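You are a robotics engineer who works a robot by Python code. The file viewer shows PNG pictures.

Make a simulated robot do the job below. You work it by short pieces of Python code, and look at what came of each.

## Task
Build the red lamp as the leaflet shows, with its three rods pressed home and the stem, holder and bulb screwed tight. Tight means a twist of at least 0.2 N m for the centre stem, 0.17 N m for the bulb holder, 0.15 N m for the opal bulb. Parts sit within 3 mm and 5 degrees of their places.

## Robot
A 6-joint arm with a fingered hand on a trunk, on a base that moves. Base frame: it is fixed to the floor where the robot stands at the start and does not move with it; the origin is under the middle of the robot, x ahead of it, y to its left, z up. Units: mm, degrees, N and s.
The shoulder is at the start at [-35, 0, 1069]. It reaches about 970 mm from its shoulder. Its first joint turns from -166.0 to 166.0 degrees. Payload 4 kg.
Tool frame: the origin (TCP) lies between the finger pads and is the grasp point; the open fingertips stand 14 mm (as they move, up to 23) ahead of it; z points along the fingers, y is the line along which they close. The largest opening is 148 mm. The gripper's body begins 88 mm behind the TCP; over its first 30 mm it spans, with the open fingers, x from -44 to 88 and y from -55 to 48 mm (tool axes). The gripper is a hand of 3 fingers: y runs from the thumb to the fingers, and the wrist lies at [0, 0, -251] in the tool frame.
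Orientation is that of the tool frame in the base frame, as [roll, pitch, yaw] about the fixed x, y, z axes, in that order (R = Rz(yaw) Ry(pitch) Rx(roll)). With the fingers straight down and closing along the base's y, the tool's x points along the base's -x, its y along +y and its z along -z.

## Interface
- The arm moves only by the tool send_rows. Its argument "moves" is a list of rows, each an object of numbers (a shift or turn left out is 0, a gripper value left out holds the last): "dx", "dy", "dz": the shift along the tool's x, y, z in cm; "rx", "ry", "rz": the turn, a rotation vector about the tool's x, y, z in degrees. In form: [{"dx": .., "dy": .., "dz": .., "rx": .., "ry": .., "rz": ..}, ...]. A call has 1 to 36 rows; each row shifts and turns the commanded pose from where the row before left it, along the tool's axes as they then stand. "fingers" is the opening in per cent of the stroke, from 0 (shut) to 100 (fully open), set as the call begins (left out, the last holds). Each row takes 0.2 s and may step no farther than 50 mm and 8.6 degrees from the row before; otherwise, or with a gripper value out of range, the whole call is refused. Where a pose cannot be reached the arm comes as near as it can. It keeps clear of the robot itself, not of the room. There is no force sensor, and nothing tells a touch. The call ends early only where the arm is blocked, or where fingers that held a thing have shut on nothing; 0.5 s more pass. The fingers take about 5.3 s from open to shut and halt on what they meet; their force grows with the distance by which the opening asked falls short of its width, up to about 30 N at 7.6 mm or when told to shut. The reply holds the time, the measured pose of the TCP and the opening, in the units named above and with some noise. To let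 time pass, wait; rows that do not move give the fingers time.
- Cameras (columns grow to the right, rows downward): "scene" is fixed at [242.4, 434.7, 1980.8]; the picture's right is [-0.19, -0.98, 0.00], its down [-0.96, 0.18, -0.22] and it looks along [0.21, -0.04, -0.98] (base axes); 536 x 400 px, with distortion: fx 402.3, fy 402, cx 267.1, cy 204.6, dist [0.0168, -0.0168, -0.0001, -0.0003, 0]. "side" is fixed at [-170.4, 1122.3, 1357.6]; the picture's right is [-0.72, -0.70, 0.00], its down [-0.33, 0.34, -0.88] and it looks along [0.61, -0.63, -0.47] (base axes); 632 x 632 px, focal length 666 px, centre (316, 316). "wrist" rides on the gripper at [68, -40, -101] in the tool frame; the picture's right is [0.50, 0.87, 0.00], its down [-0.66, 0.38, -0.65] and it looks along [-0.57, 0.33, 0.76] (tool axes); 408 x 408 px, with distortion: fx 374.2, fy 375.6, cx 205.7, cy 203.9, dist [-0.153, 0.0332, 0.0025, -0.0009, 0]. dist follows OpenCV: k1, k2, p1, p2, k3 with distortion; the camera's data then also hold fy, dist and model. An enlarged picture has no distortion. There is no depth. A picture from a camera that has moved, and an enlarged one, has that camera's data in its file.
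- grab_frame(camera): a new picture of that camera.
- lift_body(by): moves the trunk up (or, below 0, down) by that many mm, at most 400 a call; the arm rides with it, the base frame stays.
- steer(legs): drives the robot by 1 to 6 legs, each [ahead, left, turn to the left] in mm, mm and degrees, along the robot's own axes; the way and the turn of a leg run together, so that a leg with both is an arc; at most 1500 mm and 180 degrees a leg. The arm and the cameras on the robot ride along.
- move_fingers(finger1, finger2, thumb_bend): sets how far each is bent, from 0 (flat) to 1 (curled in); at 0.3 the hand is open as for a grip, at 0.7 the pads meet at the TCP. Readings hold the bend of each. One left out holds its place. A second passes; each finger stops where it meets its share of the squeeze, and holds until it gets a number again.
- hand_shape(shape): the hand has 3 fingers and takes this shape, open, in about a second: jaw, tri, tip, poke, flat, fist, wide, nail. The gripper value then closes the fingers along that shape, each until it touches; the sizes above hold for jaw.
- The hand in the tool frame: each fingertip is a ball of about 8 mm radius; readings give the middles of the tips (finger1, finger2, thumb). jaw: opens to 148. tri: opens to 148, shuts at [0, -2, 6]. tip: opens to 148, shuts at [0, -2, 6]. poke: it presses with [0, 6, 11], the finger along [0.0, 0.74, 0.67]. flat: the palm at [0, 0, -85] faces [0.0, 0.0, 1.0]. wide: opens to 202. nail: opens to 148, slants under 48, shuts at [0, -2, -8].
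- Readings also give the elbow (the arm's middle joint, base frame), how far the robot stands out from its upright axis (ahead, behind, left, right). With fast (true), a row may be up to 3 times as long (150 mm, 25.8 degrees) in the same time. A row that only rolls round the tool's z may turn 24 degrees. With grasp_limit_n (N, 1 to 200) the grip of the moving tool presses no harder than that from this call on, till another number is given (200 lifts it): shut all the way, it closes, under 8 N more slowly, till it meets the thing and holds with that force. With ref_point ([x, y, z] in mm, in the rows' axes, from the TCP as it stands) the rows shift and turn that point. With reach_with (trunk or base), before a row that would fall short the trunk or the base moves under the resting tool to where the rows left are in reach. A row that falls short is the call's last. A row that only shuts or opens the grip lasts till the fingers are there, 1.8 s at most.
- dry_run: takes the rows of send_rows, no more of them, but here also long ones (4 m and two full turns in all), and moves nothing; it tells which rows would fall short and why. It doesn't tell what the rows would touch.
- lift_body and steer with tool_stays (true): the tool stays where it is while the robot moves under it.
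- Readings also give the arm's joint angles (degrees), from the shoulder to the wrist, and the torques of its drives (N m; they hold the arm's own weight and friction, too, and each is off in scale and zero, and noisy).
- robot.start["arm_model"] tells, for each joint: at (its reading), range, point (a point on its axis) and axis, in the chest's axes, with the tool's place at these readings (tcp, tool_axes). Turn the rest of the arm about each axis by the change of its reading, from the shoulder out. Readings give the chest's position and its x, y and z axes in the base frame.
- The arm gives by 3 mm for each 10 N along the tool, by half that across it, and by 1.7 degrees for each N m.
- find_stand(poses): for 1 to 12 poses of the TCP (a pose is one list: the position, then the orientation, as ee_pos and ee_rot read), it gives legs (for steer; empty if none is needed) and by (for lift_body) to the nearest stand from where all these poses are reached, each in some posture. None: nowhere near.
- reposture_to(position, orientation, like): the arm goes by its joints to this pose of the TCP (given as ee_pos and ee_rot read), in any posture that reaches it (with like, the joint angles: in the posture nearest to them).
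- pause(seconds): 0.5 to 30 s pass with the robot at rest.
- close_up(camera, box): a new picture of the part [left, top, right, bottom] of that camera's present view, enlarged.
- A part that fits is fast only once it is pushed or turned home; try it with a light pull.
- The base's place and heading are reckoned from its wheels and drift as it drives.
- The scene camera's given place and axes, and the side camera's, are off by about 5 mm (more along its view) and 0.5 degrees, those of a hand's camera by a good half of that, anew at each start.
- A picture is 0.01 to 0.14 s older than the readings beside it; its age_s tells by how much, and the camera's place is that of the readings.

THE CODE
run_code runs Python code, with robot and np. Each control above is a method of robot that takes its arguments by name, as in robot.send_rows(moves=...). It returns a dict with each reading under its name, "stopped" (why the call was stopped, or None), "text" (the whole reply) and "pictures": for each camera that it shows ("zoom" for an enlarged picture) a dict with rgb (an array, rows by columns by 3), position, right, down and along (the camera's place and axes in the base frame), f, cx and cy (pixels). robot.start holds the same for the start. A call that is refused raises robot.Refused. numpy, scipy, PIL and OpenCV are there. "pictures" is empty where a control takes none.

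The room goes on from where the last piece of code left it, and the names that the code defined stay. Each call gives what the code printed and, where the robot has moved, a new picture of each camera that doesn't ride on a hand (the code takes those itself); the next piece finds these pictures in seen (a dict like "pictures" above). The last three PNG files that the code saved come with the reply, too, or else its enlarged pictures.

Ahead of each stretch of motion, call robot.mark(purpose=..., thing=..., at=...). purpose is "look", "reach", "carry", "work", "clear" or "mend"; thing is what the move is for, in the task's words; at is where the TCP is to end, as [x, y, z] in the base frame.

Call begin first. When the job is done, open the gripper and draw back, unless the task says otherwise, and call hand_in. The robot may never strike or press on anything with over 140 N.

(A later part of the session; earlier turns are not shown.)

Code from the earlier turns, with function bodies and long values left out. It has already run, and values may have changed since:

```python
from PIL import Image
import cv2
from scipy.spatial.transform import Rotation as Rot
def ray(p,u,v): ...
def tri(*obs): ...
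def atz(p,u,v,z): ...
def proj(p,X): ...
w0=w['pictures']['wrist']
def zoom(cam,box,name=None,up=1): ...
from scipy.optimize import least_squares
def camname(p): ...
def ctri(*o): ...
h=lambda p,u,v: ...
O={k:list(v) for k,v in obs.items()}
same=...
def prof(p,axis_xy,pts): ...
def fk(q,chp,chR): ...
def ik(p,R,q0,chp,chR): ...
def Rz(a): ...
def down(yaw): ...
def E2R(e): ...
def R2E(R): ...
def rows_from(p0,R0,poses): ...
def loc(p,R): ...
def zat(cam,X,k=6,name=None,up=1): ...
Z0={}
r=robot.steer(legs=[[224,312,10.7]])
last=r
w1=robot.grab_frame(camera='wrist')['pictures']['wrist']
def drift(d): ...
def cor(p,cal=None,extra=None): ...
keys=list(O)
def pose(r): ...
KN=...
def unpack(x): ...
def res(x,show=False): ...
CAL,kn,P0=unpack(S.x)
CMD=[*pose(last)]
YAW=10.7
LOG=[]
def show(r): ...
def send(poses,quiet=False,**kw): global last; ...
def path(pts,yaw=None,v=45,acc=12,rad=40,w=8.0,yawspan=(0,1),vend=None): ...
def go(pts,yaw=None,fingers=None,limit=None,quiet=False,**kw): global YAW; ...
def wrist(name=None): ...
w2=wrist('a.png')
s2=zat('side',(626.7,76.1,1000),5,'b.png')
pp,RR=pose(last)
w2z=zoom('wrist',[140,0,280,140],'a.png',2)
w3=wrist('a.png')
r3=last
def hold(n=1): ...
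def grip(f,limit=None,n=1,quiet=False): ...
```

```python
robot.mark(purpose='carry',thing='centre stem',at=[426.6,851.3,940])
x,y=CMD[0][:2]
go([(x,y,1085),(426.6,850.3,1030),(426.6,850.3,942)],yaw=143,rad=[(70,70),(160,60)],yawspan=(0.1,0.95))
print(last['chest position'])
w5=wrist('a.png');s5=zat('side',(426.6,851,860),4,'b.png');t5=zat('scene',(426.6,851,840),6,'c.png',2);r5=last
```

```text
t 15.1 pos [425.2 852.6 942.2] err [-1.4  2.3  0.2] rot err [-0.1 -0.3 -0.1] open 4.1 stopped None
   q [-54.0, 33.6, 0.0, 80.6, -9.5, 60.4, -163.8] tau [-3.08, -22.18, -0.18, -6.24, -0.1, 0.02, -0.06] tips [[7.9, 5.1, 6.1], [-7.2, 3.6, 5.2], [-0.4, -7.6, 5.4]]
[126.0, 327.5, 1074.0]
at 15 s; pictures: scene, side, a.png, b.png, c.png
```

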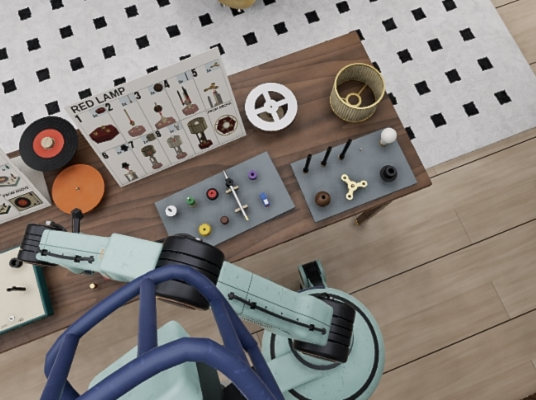

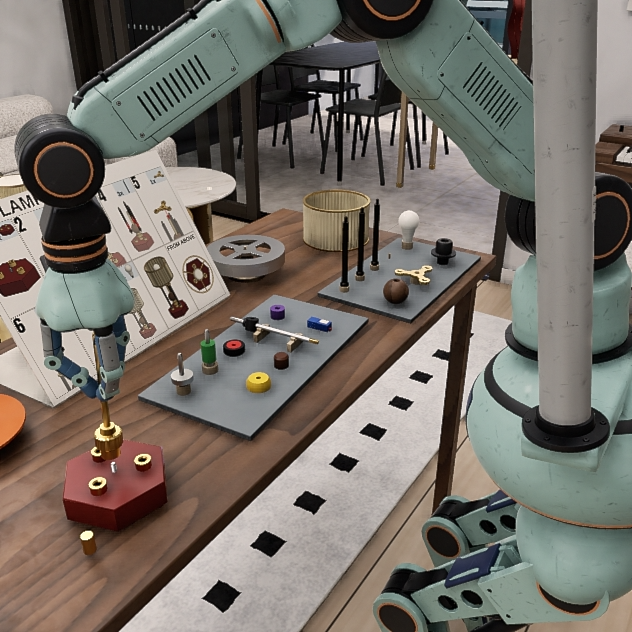

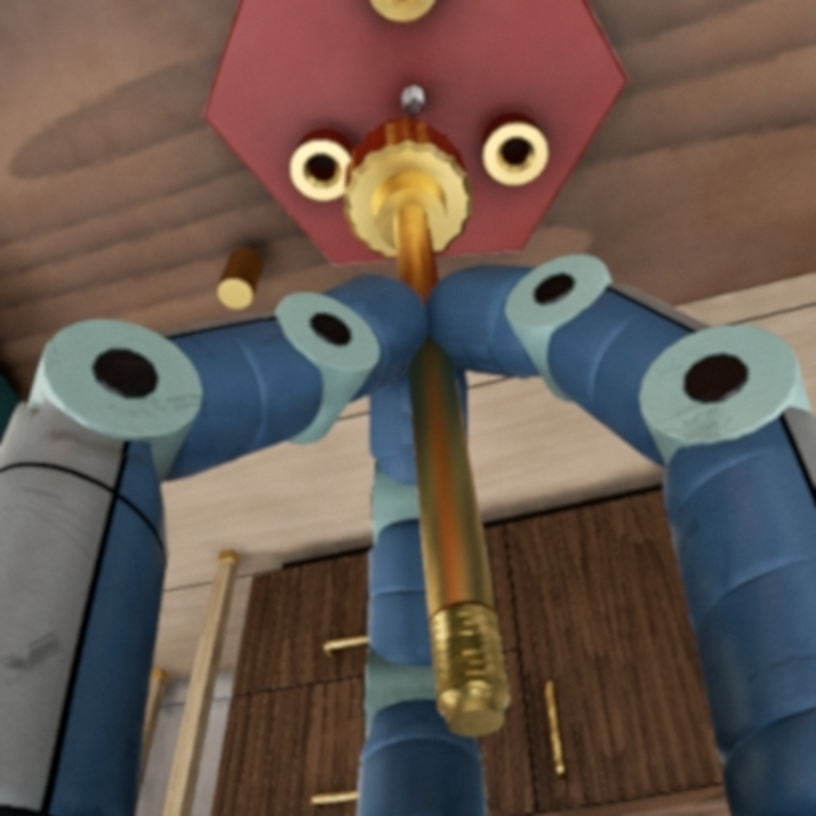

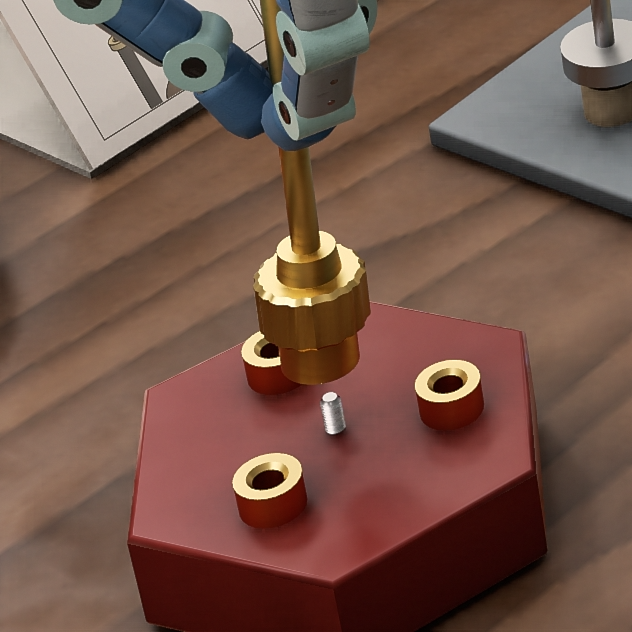

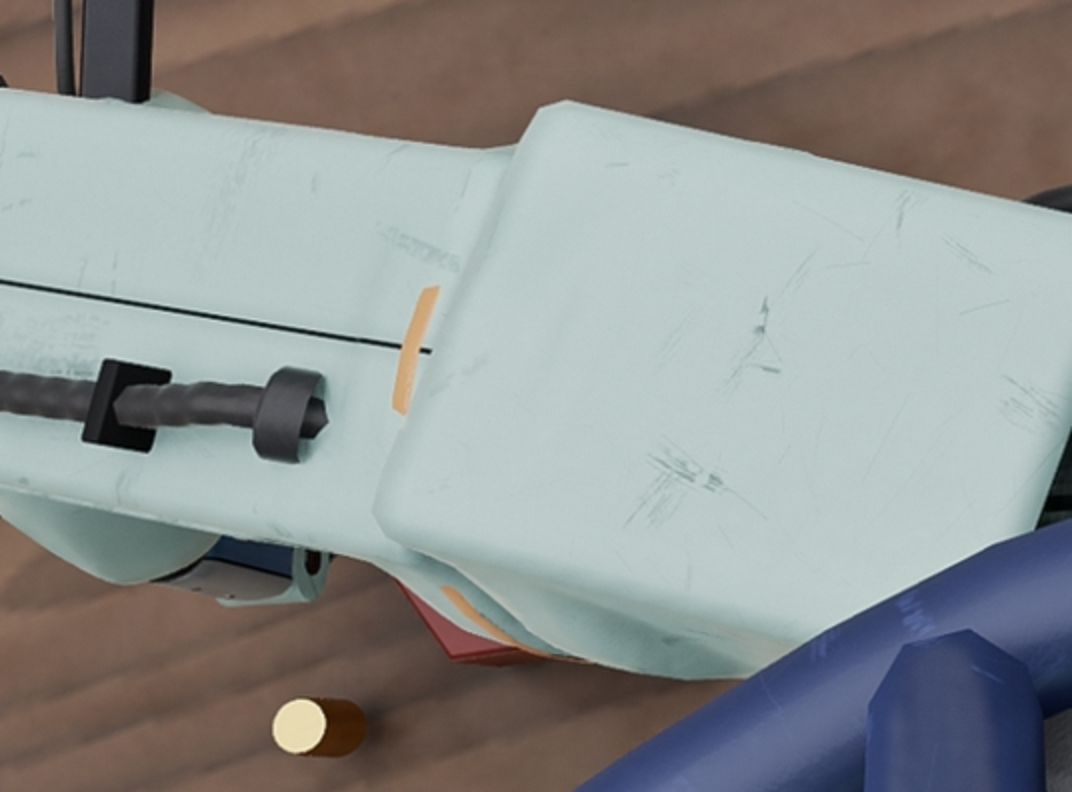

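```python
w5a=zoom('wrist',[95,0,320,160],'a.png',2)
w5b=zoom('wrist',[140,10,280,150],'b.png',2)
w5c=zoom('wrist',[170,240,310,380])
s5b=zat('side',(426.6,851,930),3,'c.png')
s5c=zat('side',(426.6,851,850),6)
```

```text
at 15 s; pictures: a.png, b.png, c.png
```

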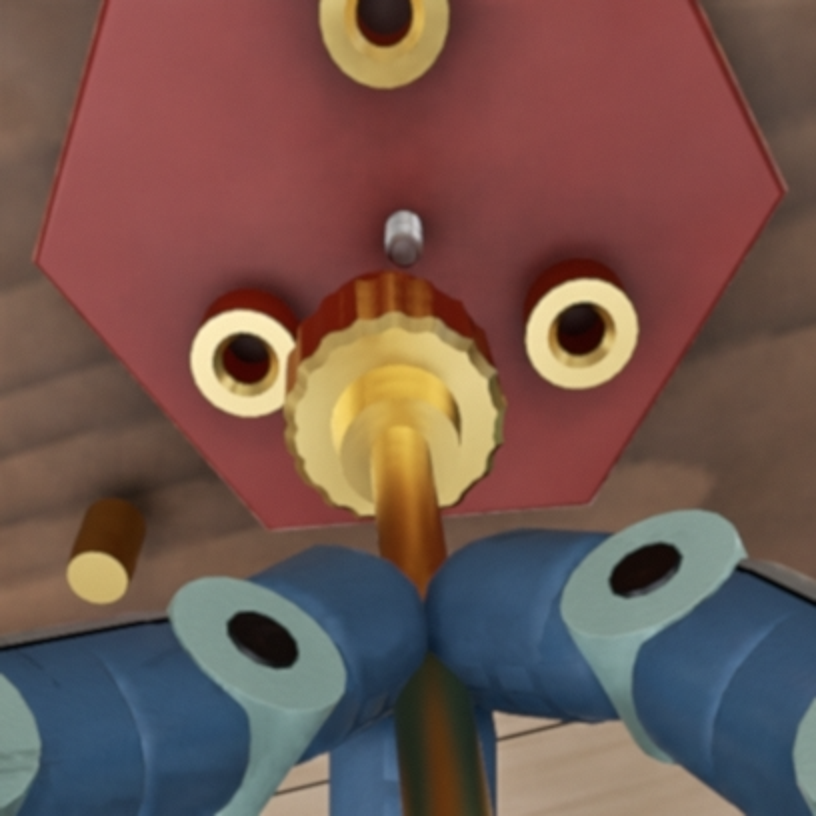

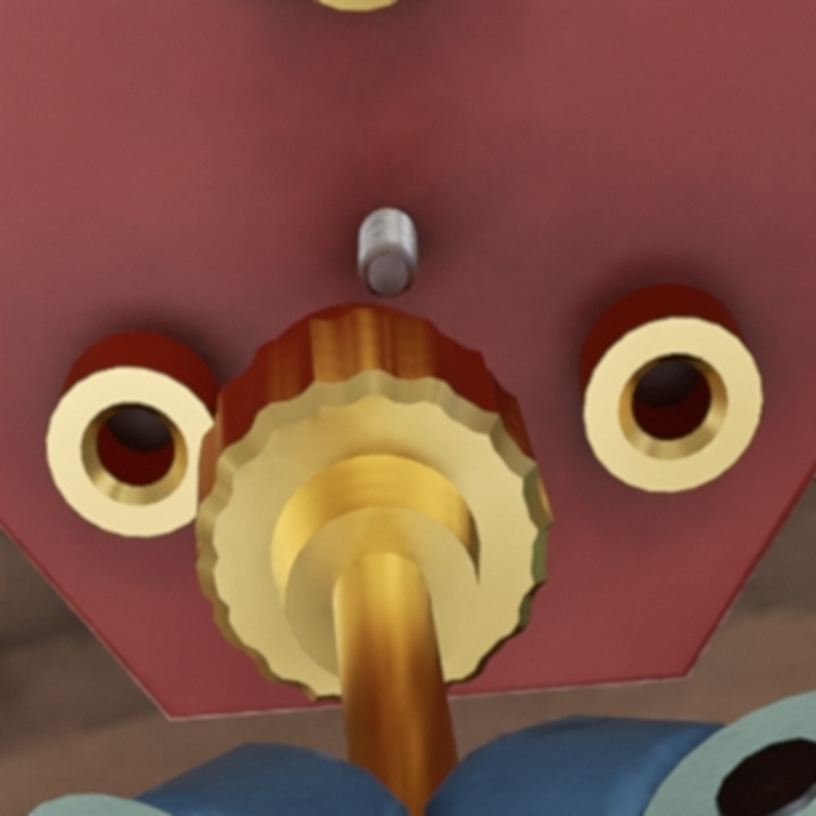

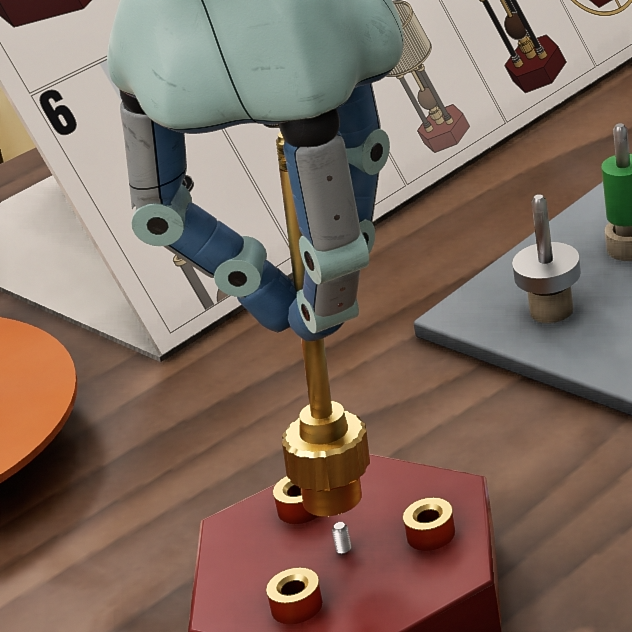

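```python
from scipy.ndimage import map_coordinates, gaussian_filter
O['sockA'].append(h(w5a,384,19));O['sockB'].append(h(w5a,582,333.5));O['sockC'].append(h(w5a,246.5,363.5));O['stud'].append(h(w5a,404.5,249.5));O['pin'].append(h(w5a,98.5,577.5))
O['hex3'].append(h(w5a,591,503));O['hex4'].append(h(w5a,267,528));O['hex5'].append(h(w5a,36,261))
O['sockB'].append(h(w5b,673,404.5));O['sockC'].append(h(w5b,135,452));O['stud'].append(h(w5b,388.5,271))
O['stem'].append(h(w2z,379,738));O['sp_1'].append(h(w2,713.5,31))
O['stem'].append(h(w3,419,707))
VIEWS=[w0,w1,w2,w3,w5]
def vid(p):
    if camname(p)!='wrist': return None
    for i,v in enumerate(VIEWS):
        if np.linalg.norm(v['position']-p['position'])<.05: return i
def unpack(x):
    n=27+6*len(VIEWS)
    return {'scene':x[:6],'side':x[6:12],'wrist':x[12:18],'drift':x[18:22]},x[22:27],dict(zip(keys,x[n:].reshape(-1,3))),x[27:n].reshape(-1,6)
# finger 2 lies in the plane through the tool axis at 150 deg
F2=[(w1,r,420/2,610/2),(w1,r,420/2,790/2),(w3,r3,421/2,440/2),(w3,r3,422/2,800/2)]
def res(x,show=False):
    cal,kn,X,E=unpack(x)
    r=[x[:6]/[3,3,5,.3,.3,.3],x[6:12]/[3,3,5,.3,.3,.3],x[12:18]/[2,2,3,.2,.2,.2],x[18:22]/[10,10,.5,1],(E/[.4,.4,.4,.08,.08,.08]).ravel()]
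    cache={}
    for k in keys:
        for p,u,v in O[k]:
            if id(p) not in cache: i=vid(p);cache[id(p)]=cor(p,cal,None if i is None else E[i])
            e=proj(cache[id(p)],X[k])[0]-[u,v];r.append(e/.8)
            if show and np.abs(e).max()>1: print(k,camname(p),e)
    for s in same:
        z=np.array([X[k][2] for k in s]);r.append((z-z.mean())/.2)
    for p,rd,old,ph,sg,j,u,v in KN:
        l=Rz(ph)@np.array([kn[2*j],sg*kn[4],kn[2*j+1]]);pp,RR=pose(rd);Xw=pp+RR@l
        if old: Rr,t=drift(cal['drift']);Xw=Rr@Xw+t
        e=proj(cor(p,cal),Xw)[0]-[u,v];r.append(e/2)
    for p,rd,u,v in F2:
        pp,RR=pose(rd);o,d=ray(cor(p,cal),u,v);e=(o+d*140-pp)@(RR@Rz(150)@[0,1,0]);r.append([e/.7])
        if show:print('f2',e)
    return np.concatenate(r)
x0=np.r_[CAL['scene'],CAL['side'],CAL['wrist'],CAL['drift'],kn,np.zeros(6*len(VIEWS)),np.array([P0[k] for k in keys]).ravel()]
S=least_squares(res,x0,loss='soft_l1',max_nfev=30)
CAL,kn,P0,E=unpack(S.x);print(CAL,kn,S.cost);print(E);res(S.x,True)
for k in keys[:4]+['rod1','rod2','rod3','stem','ball','holder','bulb','tray1']: print(k,P0[k])
```

```text
{'scene': array([-0.69,  0.35,  2.27,  0.18, -0.3 ,  0.08]), 'side': array([-1.97,  0.85, -3.53, -0.24,  0.1 ,  0.19]), 'wrist': array([-1.46,  1.15,  0.52,  0.05, -0.02, -0.01]), 'drift': array([ 1.64,  1.14, -0.19, -0.  ])} [ 66.7  -48.71  78.56 -16.9    8.88] 26.85585700705799
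[[-0.1   0.07 -0.04  0.01  0.04  0.06]
 [ 0.16 -0.18  0.02 -0.04 -0.04 -0.06]
 [-0.1  -0.1  -0.07  0.    0.02 -0.01]
 [-0.06  0.17  0.13  0.01 -0.    0.01]
 [-0.18 -0.04 -0.01 -0.01  0.02  0.01]]
hex4 wrist [1.95 0.05]
hex5 scene [-1.12 -0.45]
hex3b scene [1.04 0.6 ]
tray1 side [ 0.06 -1.97]
tcorner wrist [-0.54 -1.07]
f2 -1.09288182281989
f2 -1.1045848283610578
f2 0.5601442071885798
f2 0.3622929836961697
stud [431.02 852.17 827.82]
sockA [464.65 851.15 827.06]
sockB [412.93 823.35 826.99]
sockC [414.99 882.29 827.04]
rod1 [593.42 256.32 939.57]
rod2 [604.28 197.38 939.6 ]
rod3 [615.56 138.39 939.68]
stem [627.34  74.74 948.15]
ball [491.74 227.31 834.78]
holder [531.32  16.03 840.14]
bulb [635.83  -0.2  853.01]
tray1 [624.94 297.46 789.05]
at 15 s; pictures: none, as the robot has not moved
```

```python
def axis_of(t): 
    a=np.array([np.tan(np.radians(t[0])),np.tan(np.radians(t[1])),1.]);return a/np.linalg.norm(a)
def curve(q,X,a,f):
    o=np.array(q['position'])
    if f[0]=='c':
        _,r_,s,a0,a1=f;C=X+a*s;e=o-C;e=e-a*(e@a);e/=np.linalg.norm(e);g=np.cross(a,e)
        t=np.radians(np.linspace(a0,a1,max(5,int(abs(a1-a0)/8))))[:,None];return C+r_*(np.cos(t)*e+np.sin(t)*g)
    if f[0]=='s':
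        _,r_,s0,s1,sd=f;e=o-X;e=e-a*(e@a);D=np.linalg.norm(e);e/=D;g=np.cross(a,e);c=r_/D
        return X+np.linspace(s0,s1,12)[:,None]*a+r_*(c*e+sd*np.sqrt(1-c*c)*g)
    if f[0]=='b':
        _,r_,s,a0,a1=f;C=X+a*s;e=o-C;D=np.linalg.norm(e);e/=D;up=a-e*(a@e);up/=np.linalg.norm(up);g=np.cross(up,e);c=r_/D
        t=np.radians(np.linspace(a0,a1,max(5,int(abs(a1-a0)/8))))[:,None];return C+r_*(c*e+np.sqrt(1-c*c)*(np.cos(t)*up+np.sin(t)*g))
def edges(q,uv,k):
    if '_g' not in q: q['_g']=gaussian_filter(np.sqrt(q['rgb'].astype(float)+4),(.8,.8,0))
    im=q['_g'];T=np.gradient(uv,axis=0);T/=np.linalg.norm(T,axis=1)[:,None]+1e-9;N=np.c_[-T[:,1],T[:,0]]
    ts=np.arange(-k-.25,k+.26,.25);P=uv[:,None]+ts[None,:,None]*N[:,None]
    V=np.stack([map_coordinates(im[...,c],[P[...,1]-.5,P[...,0]-.5],order=1,mode='nearest') for c in range(3)],-1)
    G=gaussian_filter(np.linalg.norm(np.gradient(V,axis=1),axis=2)*4,(0,2),mode='nearest');j=(G*np.exp(-.5*(ts/(1.2*k))**2)).argmax(1);g=G[np.arange(len(uv)),j]
    Q=uv+ts[j][:,None]*N;H,W=im.shape[:2]
    ok=(g>.25)&(j>0)&(j<len(ts)-1)&(Q[:,0]>2)&(Q[:,0]<W-2)&(Q[:,1]>2)&(Q[:,1]<H-2)
    return Q,N,ok
def fit(model,x0,sig,ks=(6,3,2,1.5),out=None,verbose=True):
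    """model(x)-> list of (camera, 3D points)"""
    x=np.array(x0,float);x0=x.copy();sig=np.array(sig,float)
    for k in ks:
        M=[edges(q,proj(q,C),k) for q,C in model(x)]
        def f(x): return np.concatenate([((proj(q,C)-Q)*N).sum(1)[ok]/.5 for (q,C),(Q,N,ok) in zip(model(x),M)])
        def g(x):
            e=f(x);return np.r_[np.sign(e)*np.sqrt(np.log1p((e/max(1,k/2))**2))*max(1,k/2),(x-x0)/sig]
        s=least_squares(g,x,x_scale=np.minimum(sig,1),diff_step=None,max_nfev=40);x=s.x
    e=f(x)*.5
    if verbose: print('fit',x,'sd',np.sqrt(np.diag(np.linalg.inv(s.jac.T@s.jac))),'n',len(e),'med',round(np.median(np.abs(e)),2))
    if out:
        ims={}
        for (q,C),(Q,N,ok) in zip(model(x),M):
            if id(q) not in ims:
                sc=640/q['rgb'].shape[0];ims[id(q)]=(cv2.resize(q['rgb'],None,fx=sc,fy=sc,interpolation=cv2.INTER_CUBIC),sc)
            im,sc=ims[id(q)]
            for p,o_ in zip(proj(q,C)*sc-.5,ok): cv2.circle(im,(int(p[0]*16),int(p[1]*16)),18,(0,255,0) if o_ else (255,0,255),-1,cv2.LINE_AA,4)
        L=[i for i,_ in ims.values()]
        Image.fromarray(np.hstack(L)).save(out)
    return x
def revolve(spec):
    def m(x):
        a=axis_of(x[3:5]);return [(q,curve(q,x[:3],a,f)) for q,fs in spec(x[5:]) for f in fs]
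    return m
def SS(r_,s0,s1): return [('s',r_,s0,s1,1),('s',r_,s0,s1,-1)]
e5=E[4];qa,qb,qc,qd=cor(w5b,extra=e5),cor(w5c,extra=e5),cor(s5c),cor(s5b)
kc=tri((qa,376/2,555/2),(cor(s5),310,270));print(kc)
tp=tri((cor(w5,extra=e5),473/2,722/2),(qd,286,143));print(tp)
def spec(d):
    return [(qa,SS(d[0],41,75)+[('c',d[2],d[3],-80,80),('c',d[2],d[4],-100,100)]),(qb,SS(d[0],125,143)+[('c',d[0],d[5],-60,60)]),
            (qc,SS(d[0],41,70)+SS(d[1],1,10)+[('c',d[1],0,-80,80),('c',d[2],d[3],-80,80),('c',d[2],d[4],-130,130)]),(qd,[('s',d[0],105,143,-1)])]
a=(tp[0]-kc[0]);a/=np.linalg.norm(a)
x=fit(revolve(spec),np.r_[kc[0]-32*a,np.degrees(a[:2]),4,11,8,32,40,146],[3,3,3,2,2,.3,.5,.5,.05,1,2],ks=(10,6,3,2),out='a.png')
print('stud',P0['stud'],'socket mean',(P0['sockA']+P0['sockB']+P0['sockC'])/3, 'axis at tips',x[:3]+axis_of(x[3:5])*(936.5-x[2]),pose(r5)[0])
```

```text
(array([424.42, 854.18, 879.85]), [0.12, 0.12])
(array([ 422.95,  848.15, 1005.32]), [0.96, 0.96])
fit [424.77 855.9  847.25   0.26  -3.2    4.02  10.98   8.13  31.86  40.51 147.69] sd [0.05 0.02 0.05 0.06 0.01 0.01 0.03 0.02 0.04 0.06 0.09] n 211 med 0.41
stud [431.02 852.17 827.82] socket mean [430.86 852.26 827.03] axis at tips [425.17 850.91 936.36] [425.2 852.6 942.2]
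at 15 s; pictures: none, as the robot has not moved
```

```python
def grid(L,out):
    L=[cv2.resize(i,(int(i.shape[1]*560/i.shape[0]),560),interpolation=cv2.INTER_AREA) for i in L]
    rows=[np.hstack(L[i:i+2]) for i in range(0,len(L),2)];W=max(r_.shape[1] for r_ in rows)
    Image.fromarray(np.vstack([np.pad(r_,((0,0),(0,W-r_.shape[1]),(0,0))) for r_ in rows])).save(out)
def overlay(model,x,out):
    ims={}
    for q,C in model(x):
        if id(q['rgb']) not in ims:
            sc=560/q['rgb'].shape[0];ims[id(q['rgb'])]=(cv2.resize(q['rgb'],None,fx=sc,fy=sc,interpolation=cv2.INTER_CUBIC),sc)
        im,sc=ims[id(q['rgb'])]
        for p in proj(q,C)*sc-.5: cv2.circle(im,(int(p[0]*16),int(p[1]*16)),14,(0,255,0),-1,cv2.LINE_AA,4)
    grid([i for i,_ in ims.values()],out)
def ease(n): 
    t=np.arange(1,n+1)/n;return t*t*(3-2*t)*.6+t*.4
def interp(p,R,n,start=None):
    p0,R0=start or CMD;rv=Rot.from_matrix(R@R0.T).as_rotvec()
    return [(p0+(np.array(p,float)-p0)*t,Rot.from_rotvec(rv*t).as_matrix()@R0) for t in ease(n)]
def aligned(X,a,Xd,ad=(0,0,1),spin=0):
    """commanded pose that takes the held part's point X / axis a to Xd / ad"""
    ax=np.cross(a,ad);s=np.linalg.norm(ax);dR=Rz(spin)@Rot.from_rotvec(ax/max(s,1e-9)*np.arcsin(s)).as_matrix()
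    pm=pose(last)[0];pn=np.array(Xd)+dR@(pm-X)
    return CMD[0]+pn-pm,dR@CMD[1]
STUD=np.array([430.9,852.25,827.8]);x5=x
p,R=aligned(x[:3],axis_of(x[3:5]),STUD+[0,0,2.5])
send(interp(p,R,4))
w6=wrist();r6=last
w6a=zoom('wrist',[95,0,320,160]);w6b=zoom('wrist',[140,10,280,150]);w6c=zoom('wrist',[170,240,310,380]);s6b=zat('side',(430,851,930),3);s6c=zat('side',(430,851,850),6)
grid([w6a['rgb'],w6['rgb'],s6b['rgb'],s6c['rgb']],'a.png')
```

```text
t 16.4 pos [432.3 852.8 924.9] err [-0.01  0.84 -0.18] rot err [ 0.04 -0.12 -0.24] open 4.1 stopped None
   q [-53.8, 37.2, 0.0, 77.0, -10.8, 63.2, -163.3] tau [-2.92, -22.85, -0.24, -6.38, -0.11, 0.17, -0.06] tips [[9.2, 4.3, 5.9], [-7.2, 3.6, 5.2], [-0.4, -7.6, 5.4]]
at 16 s; pictures: scene, side, a.png
```

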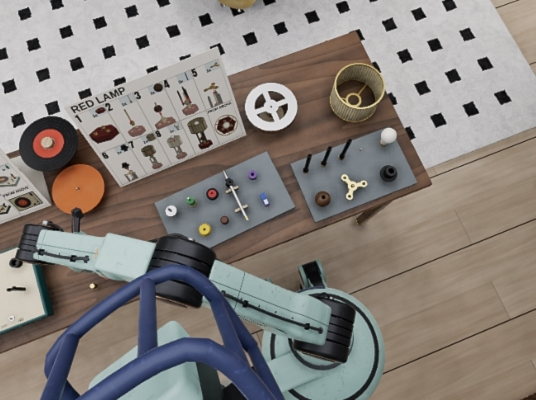

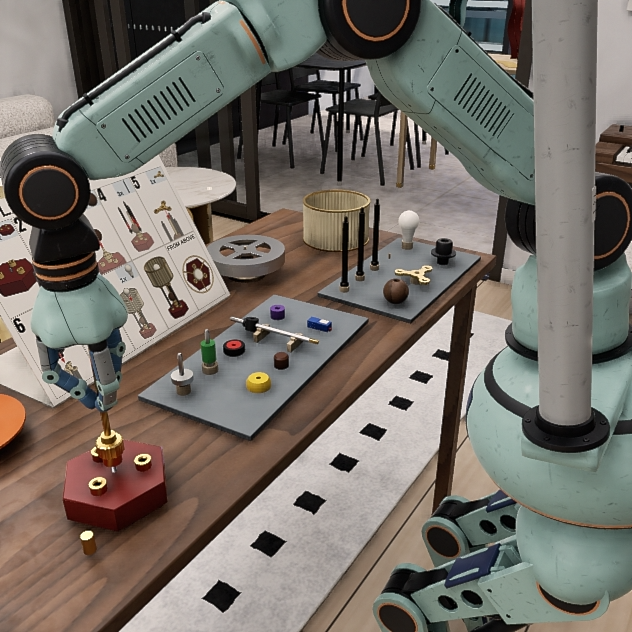

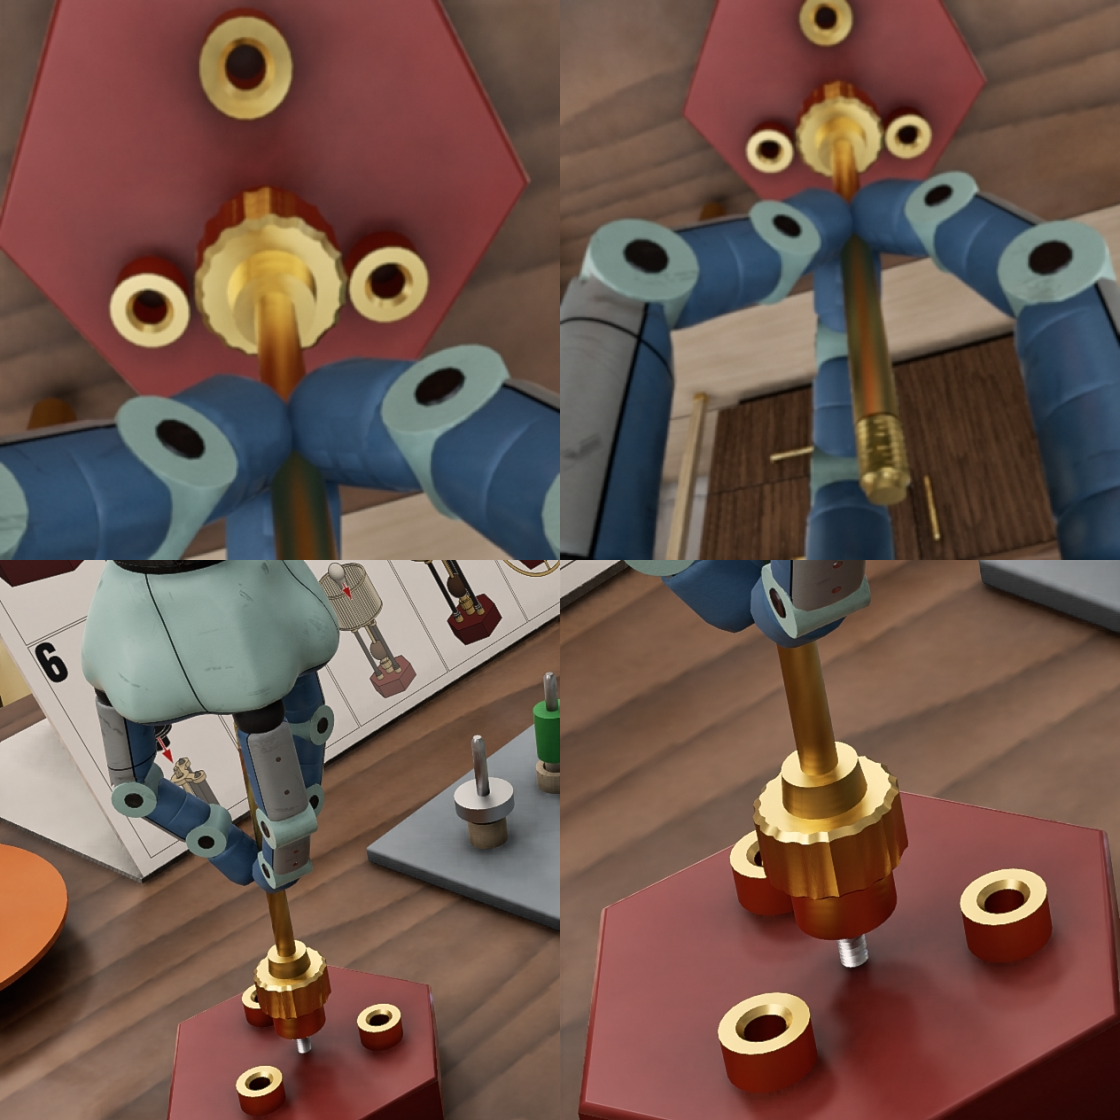

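```python
UP=np.array([0,0,1.])
def circ(C,r_,a0=0,a1=352,n=None):
    t=np.radians(np.linspace(a0,a1,n or max(5,int(abs(a1-a0)/8))));return np.array(C)+r_*np.c_[np.cos(t),np.sin(t),0*t]
SK={}
cams=[cor(Z0['base','side']),cor(Z0['base','scene']),cor(w5a,extra=e5)]
for k in 'ABC':
    m=lambda x:[(q,circ(x[:3],rr)) for q in cams for rr in x[3:5]]
    SK[k]=fit(m,np.r_[P0['sock'+k],9,5.4],[1,1,1,.5,.5],ks=(3,2,1.5))
SOCK={k:v[:3] for k,v in SK.items()};RO,RI=np.mean([v[3:5] for v in SK.values()],0)
CEN=np.mean(list(SOCK.values()),0);print(CEN,[np.linalg.norm(v-CEN) for v in SOCK.values()],[np.degrees(np.arctan2(*(v-CEN)[1::-1])) for v in SOCK.values()])
def locate(ws,curves,x0=None,ks=(8,4,2,1.5),sig=(.7,.7,.7,.1,.1,.1),out=None):
    def m(x):
        L=[]
        for w_ in ws:
            if '_g' not in w_: w_['_g']=gaussian_filter(np.sqrt(w_['rgb'].astype(float)+4),(.8,.8,0))
            q=cor(w_,extra=x);L+=[(q,C) for C in curves]
        return L
    e=fit(m,np.zeros(6) if x0 is None else x0,sig,ks=ks)
    if out: overlay(m,e,out)
    return e
def sockc(names='ABC'): return [circ(SOCK[k],rr) for k in names for rr in (RO,RI)]
e6=locate([w6a],sockc())
qa,qb,qc,qd=cor(w6b,extra=e6),cor(w6c,extra=e6),cor(s6c),cor(s6b)
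def spec(d):
    return [(qa,SS(4,41,75)+[('c',8.05,31.9,-80,80),('c',8.05,40.4,-100,100)]),(qb,SS(4,125,143)+[('c',4,147.5,-60,60)]),
            (qc,SS(4,41,70)+SS(11,1,10)+[('c',11,0,-80,80),('c',8.05,31.9,-80,80),('c',8.05,40.4,-130,130)])]
x=fit(revolve(spec),np.r_[STUD+[0,0,2.5],0,0],[3,3,3,2,2],ks=(12,6,3,2));overlay(revolve(spec),x,'a.png')
print(x[:3]-CEN)
```

```text
fit [464.81 851.17 827.07   9.59   5.85] sd [0.03 0.02 0.03 0.02 0.02] n 214 med 0.2
fit [412.71 823.46 827.17   9.65   5.82] sd [0.02 0.02 0.02 0.02 0.02] n 262 med 0.19
fit [414.76 882.42 827.15   9.61   5.81] sd [0.02 0.02 0.02 0.02 0.02] n 262 med 0.23
[430.76 852.35 827.13] [np.float64(34.07092578665239), np.float64(34.063104648367094), np.float64(34.06123805903812)] [np.float64(-1.987491587869372), np.float64(-121.99864915095469), np.float64(118.01827204755362)]
fit [-0.28  0.09  0.84  0.02  0.08  0.02] sd [0.26 0.24 0.18 0.06 0.08 0.03] n 252 med 0.02
fit [431.52 851.85 830.36  -0.13  -0.14] sd [0.04 0.02 0.03 0.03 0.01] n 195 med 0.35
[ 0.76 -0.5   3.23]
at 16 s; pictures: a.png
```

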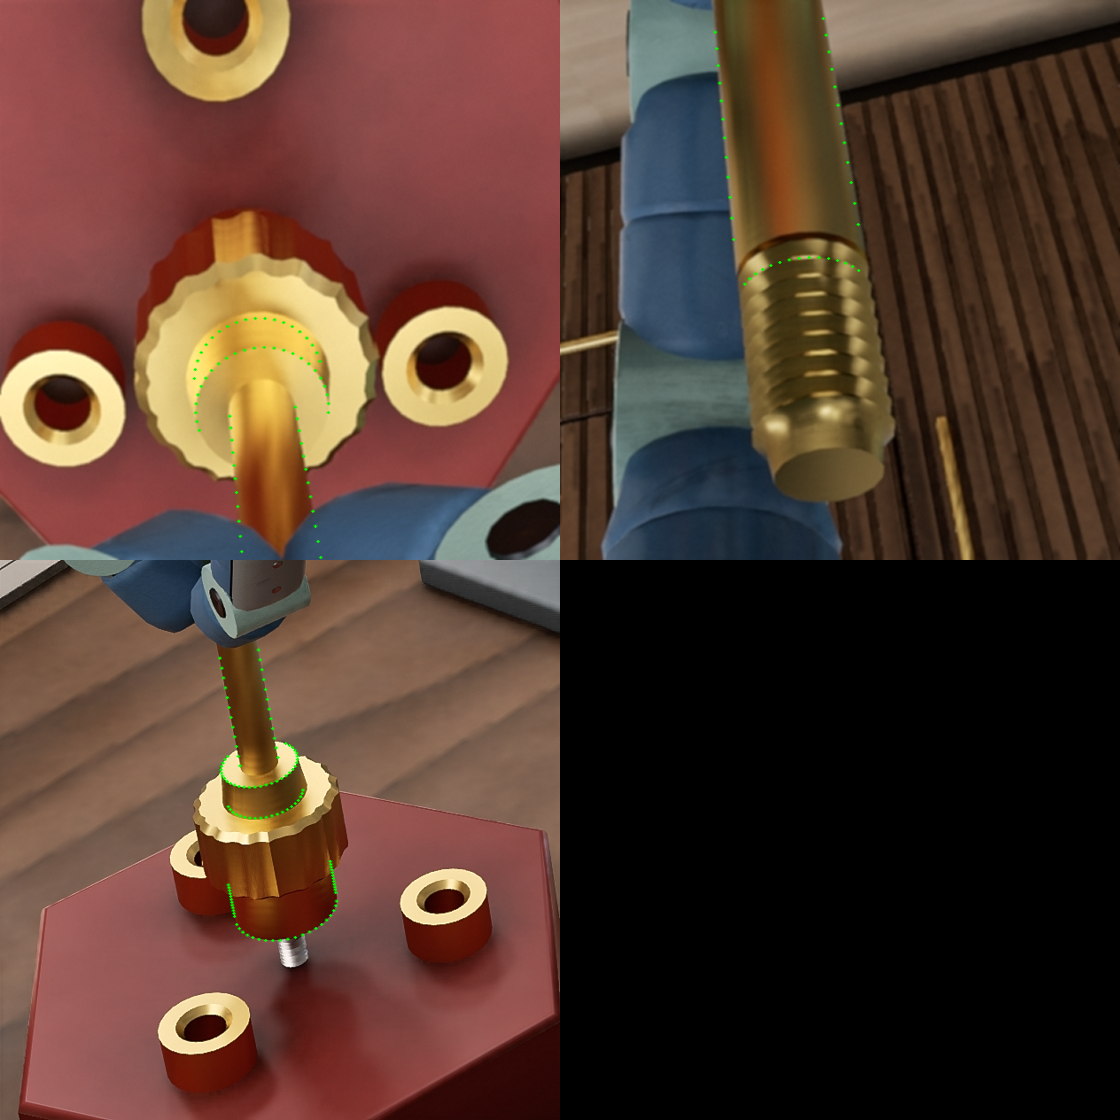

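```python
def stem_meas(guess,out='a.png'):
    wa=zoom('wrist',[95,0,320,160]);wb=zoom('wrist',[140,10,280,150]);wc=zoom('wrist',[150,240,300,390]);sc=zat('side',(430,851,845),6)
    e=locate([wa],sockc())
    qa,qb,qc=cor(wb,extra=e),cor(wc,extra=e),cor(sc)
    spec=lambda d:[(qa,SS(4,41,70)+[('c',8.05,31.9,-80,80),('c',8.05,40.4,-100,100)]),(qb,SS(4,125,143)+[('c',4,146,-60,60)]),
            (qc,SS(4,41,70)+SS(11,1,10)+[('c',11,0,-80,80),('c',8.05,31.9,-80,80),('c',8.05,40.4,-130,130)])]
    x=fit(revolve(spec),guess,[3,3,3,2,2],ks=(12,6,3,2));overlay(revolve(spec),x,out)
    print('stem foot - centre',x[:3]-CEN,'tcp over foot',pose(last)[0][2]-x[2]);return x
p0=CMD[0].copy();R=CMD[1]
send([(p0+[-.7,.5,-1],R),(p0+[-.7,.5,-2.5],R),(p0+[-.7,.5,-4.5],R),(p0+[-.7,.5,-6.5],R),(p0+[-.7,.5,-8.5],R)])
x=stem_meas(np.r_[CEN[:2],822,0,0])
```

```text
t 17.9 pos [431.9 852.9 916.7] err [0.29 0.44 0.12] rot err [ 0.04 -0.12 -0.24] open 3.9 stopped None
   q [-53.7, 37.8, 0.0, 77.4, -10.9, 62.2, -163.2] tau [-2.83, -23.14, -0.3, -5.88, -0.08, 0.2, -0.08] tips [[9.2, 4.3, 5.9], [-7.2, 3.6, 5.2], [-0.4, -7.6, 5.4]]
fit [-1.25  0.68 -0.74  0.06  0.07  0.02] sd [0.25 0.23 0.18 0.06 0.08 0.03] n 252 med 0.02
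fit [430.6  851.91 822.1    0.16   0.26] sd [0.04 0.02 0.03 0.03 0.01] n 198 med 0.27
stem foot - centre [-0.16 -0.44 -5.03] tcp over foot 94.60033659175133
at 18 s; pictures: scene, side, a.png
```

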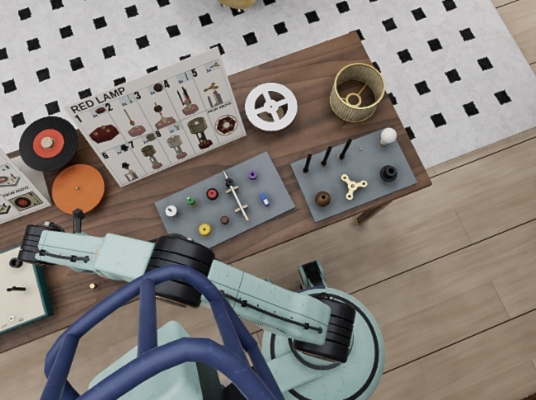

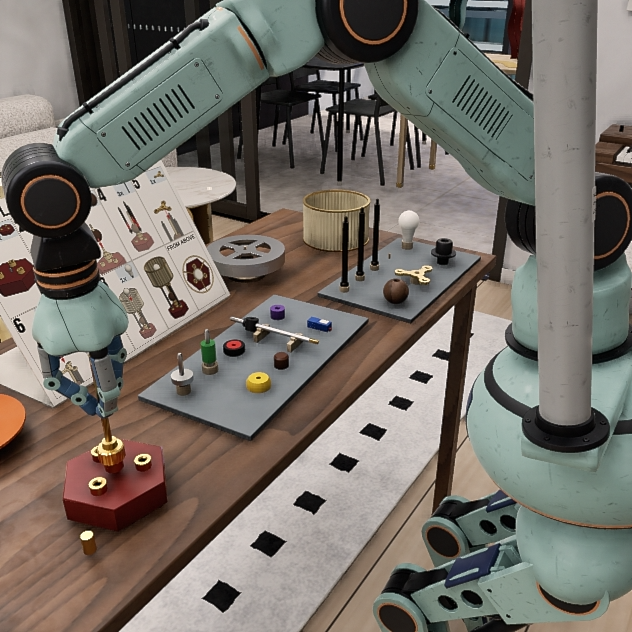

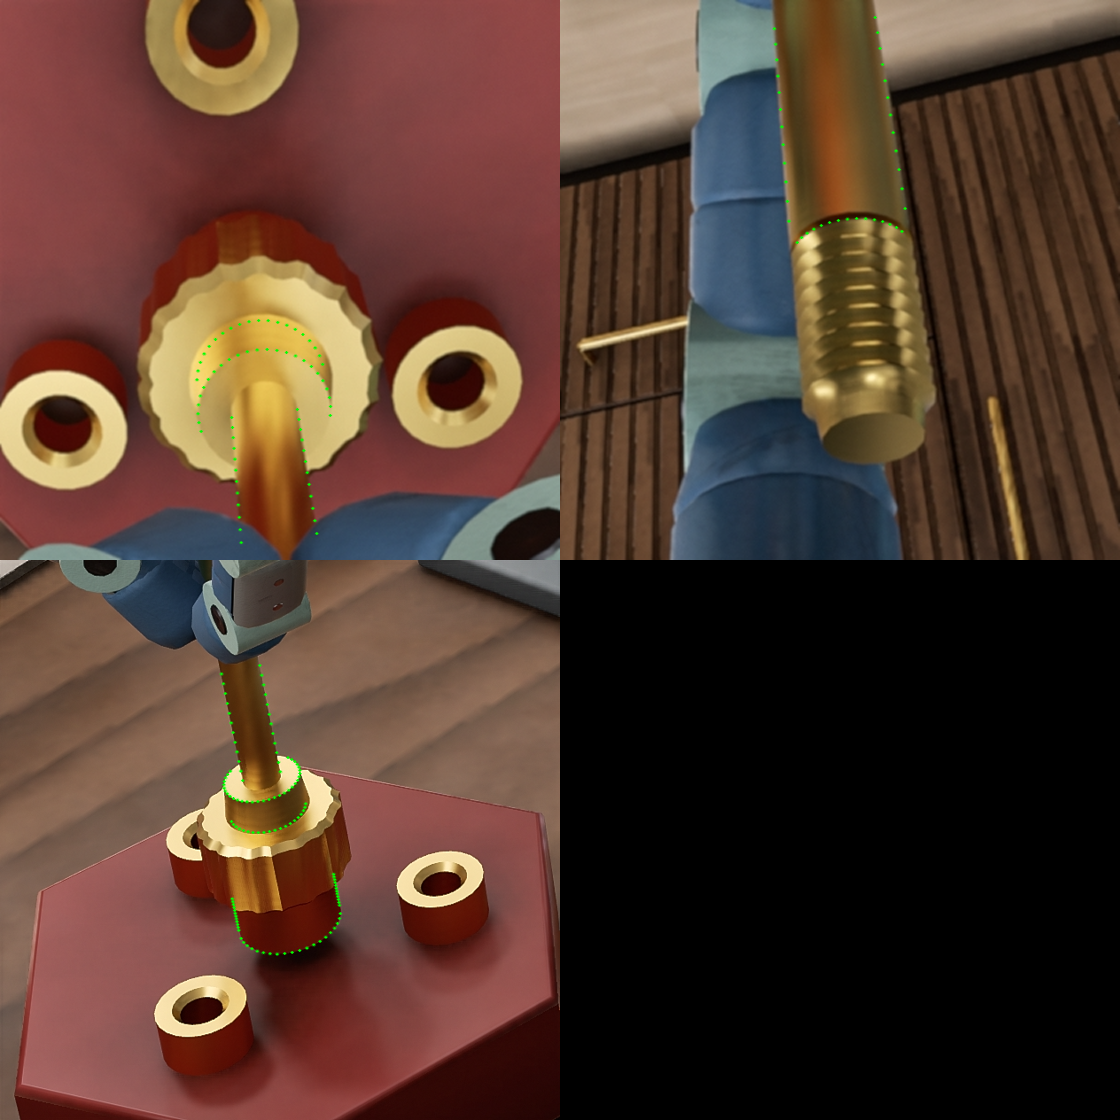

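```python
g=CMD[0]+CMD[1]@[0,0,6]
R=down(143);p=g-R@[0,0,6]+[0,0,-5]
send(interp(p,R,4))
x=stem_meas(np.r_[CEN[:2],818,0,0])
```

```text
t 19.2 pos [431.3 854.3 914.7] err [-0.33  2.17  3.11] rot err [ 0.02 -0.14 -0.1 ] open 4.1 stopped None
   q [-53.0, 36.1, 0.0, 80.8, -9.5, 57.4, -164.4] tau [-2.65, -19.59, 0.08, -4.69, 0.11, -0.17, -0.06] tips [[7.8, 3.6, 5.0], [-7.2, 4.6, 5.5], [-0.4, -7.6, 5.4]]
fit [-1.23 -0.04  0.68  0.01  0.11  0.09] sd [0.24 0.22 0.18 0.06 0.08 0.03] n 256 med 0.02
fit [431.   852.3  819.92  -0.2    0.09] sd [0.03 0.02 0.03 0.03 0.01] n 200 med 0.24
stem foot - centre [ 0.24 -0.05 -7.22] tcp over foot 94.78493567637486
at 19 s; pictures: scene, side, a.png
```

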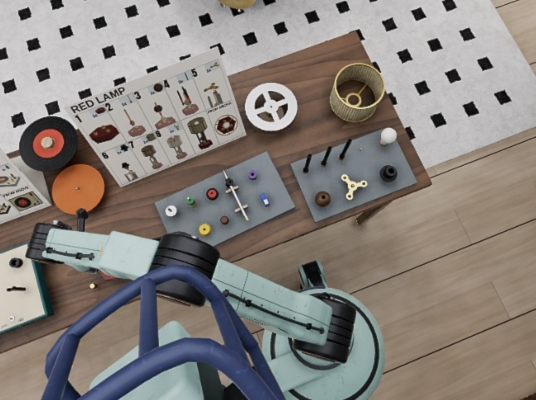

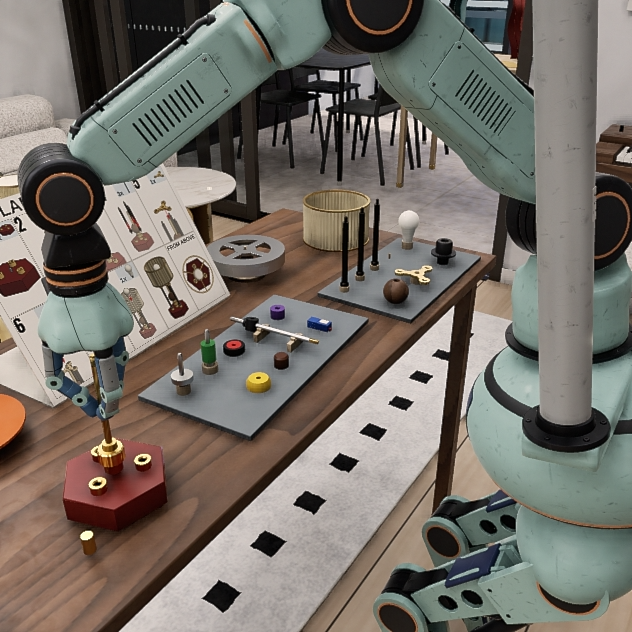

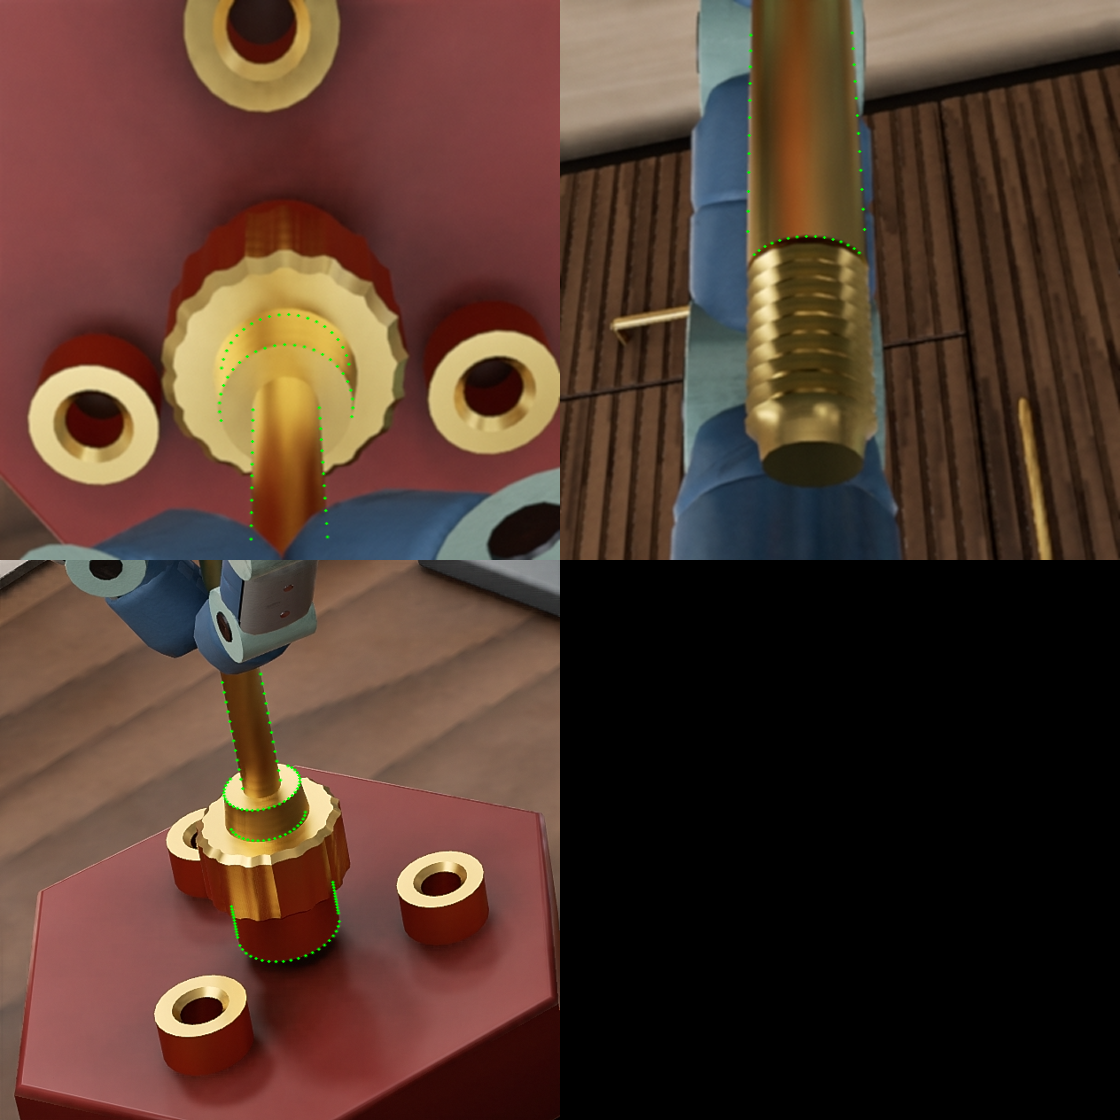

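```python
def turn(deg,dz=0,off=(0,0),step=22,fingers=None,limit=None,quiet=False,shift=(0,0)):
    """deg>0: clockwise from above, about the vertical through TCP+off"""
    global YAW
    n=1
    while np.diff(np.r_[0,ease(n)]).max()*abs(deg)>step: n+=1
    p0,R0=CMD[0].copy(),CMD[1].copy();o=np.r_[off,0.]
    ps=[(p0+o-Rz(-deg*t)@o+np.r_[shift,dz]*t,Rz(-deg*t)@R0) for t in ease(n)]
    k={}
    if fingers is not None:k['fingers']=fingers
    if limit is not None:k['grasp_limit_n']=limit
    try: r_=send(ps,quiet,**k)
    except RuntimeError: YAW-=deg;raise
    YAW-=deg;return r_
robot.mark(purpose='work',thing='centre stem',at=[431,852,911])
YAW=143
turn(180,dz=-.3,off=(.3,-.8))
w7=wrist('b.png')
x=stem_meas(np.r_[CEN[:2],819,0,0])
```

```text
t 21.9 pos [435.3 848.1 913.2] err [ 3.07 -2.43  1.91] rot err [-0.3  0.1  0.1] open 2.9 stopped None
   q [-52.5, 36.0, 0.0, 81.3, -9.5, 57.2, 15.1] tau [-9.36, -20.93, -0.22, -7.68, 2.08, -1.38, -0.02] tips [[6.7, -7.6, 1.4], [7.3, 9.8, -0.6], [0.0, -5.2, 3.5]]
fit [-0.82 -0.75  0.51 -0.07 -0.04  0.13] sd [0.25 0.3  0.13 0.08 0.08 0.04] n 203 med 0.23
fit [429.6  852.84 820.68   0.15   0.31] sd [0.04 0.03 0.05 0.03 0.01] n 198 med 0.45
stem foot - centre [-1.16  0.49 -6.45] tcp over foot 92.5236239698445
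at 22 s; pictures: scene, side, b.png, a.png
```

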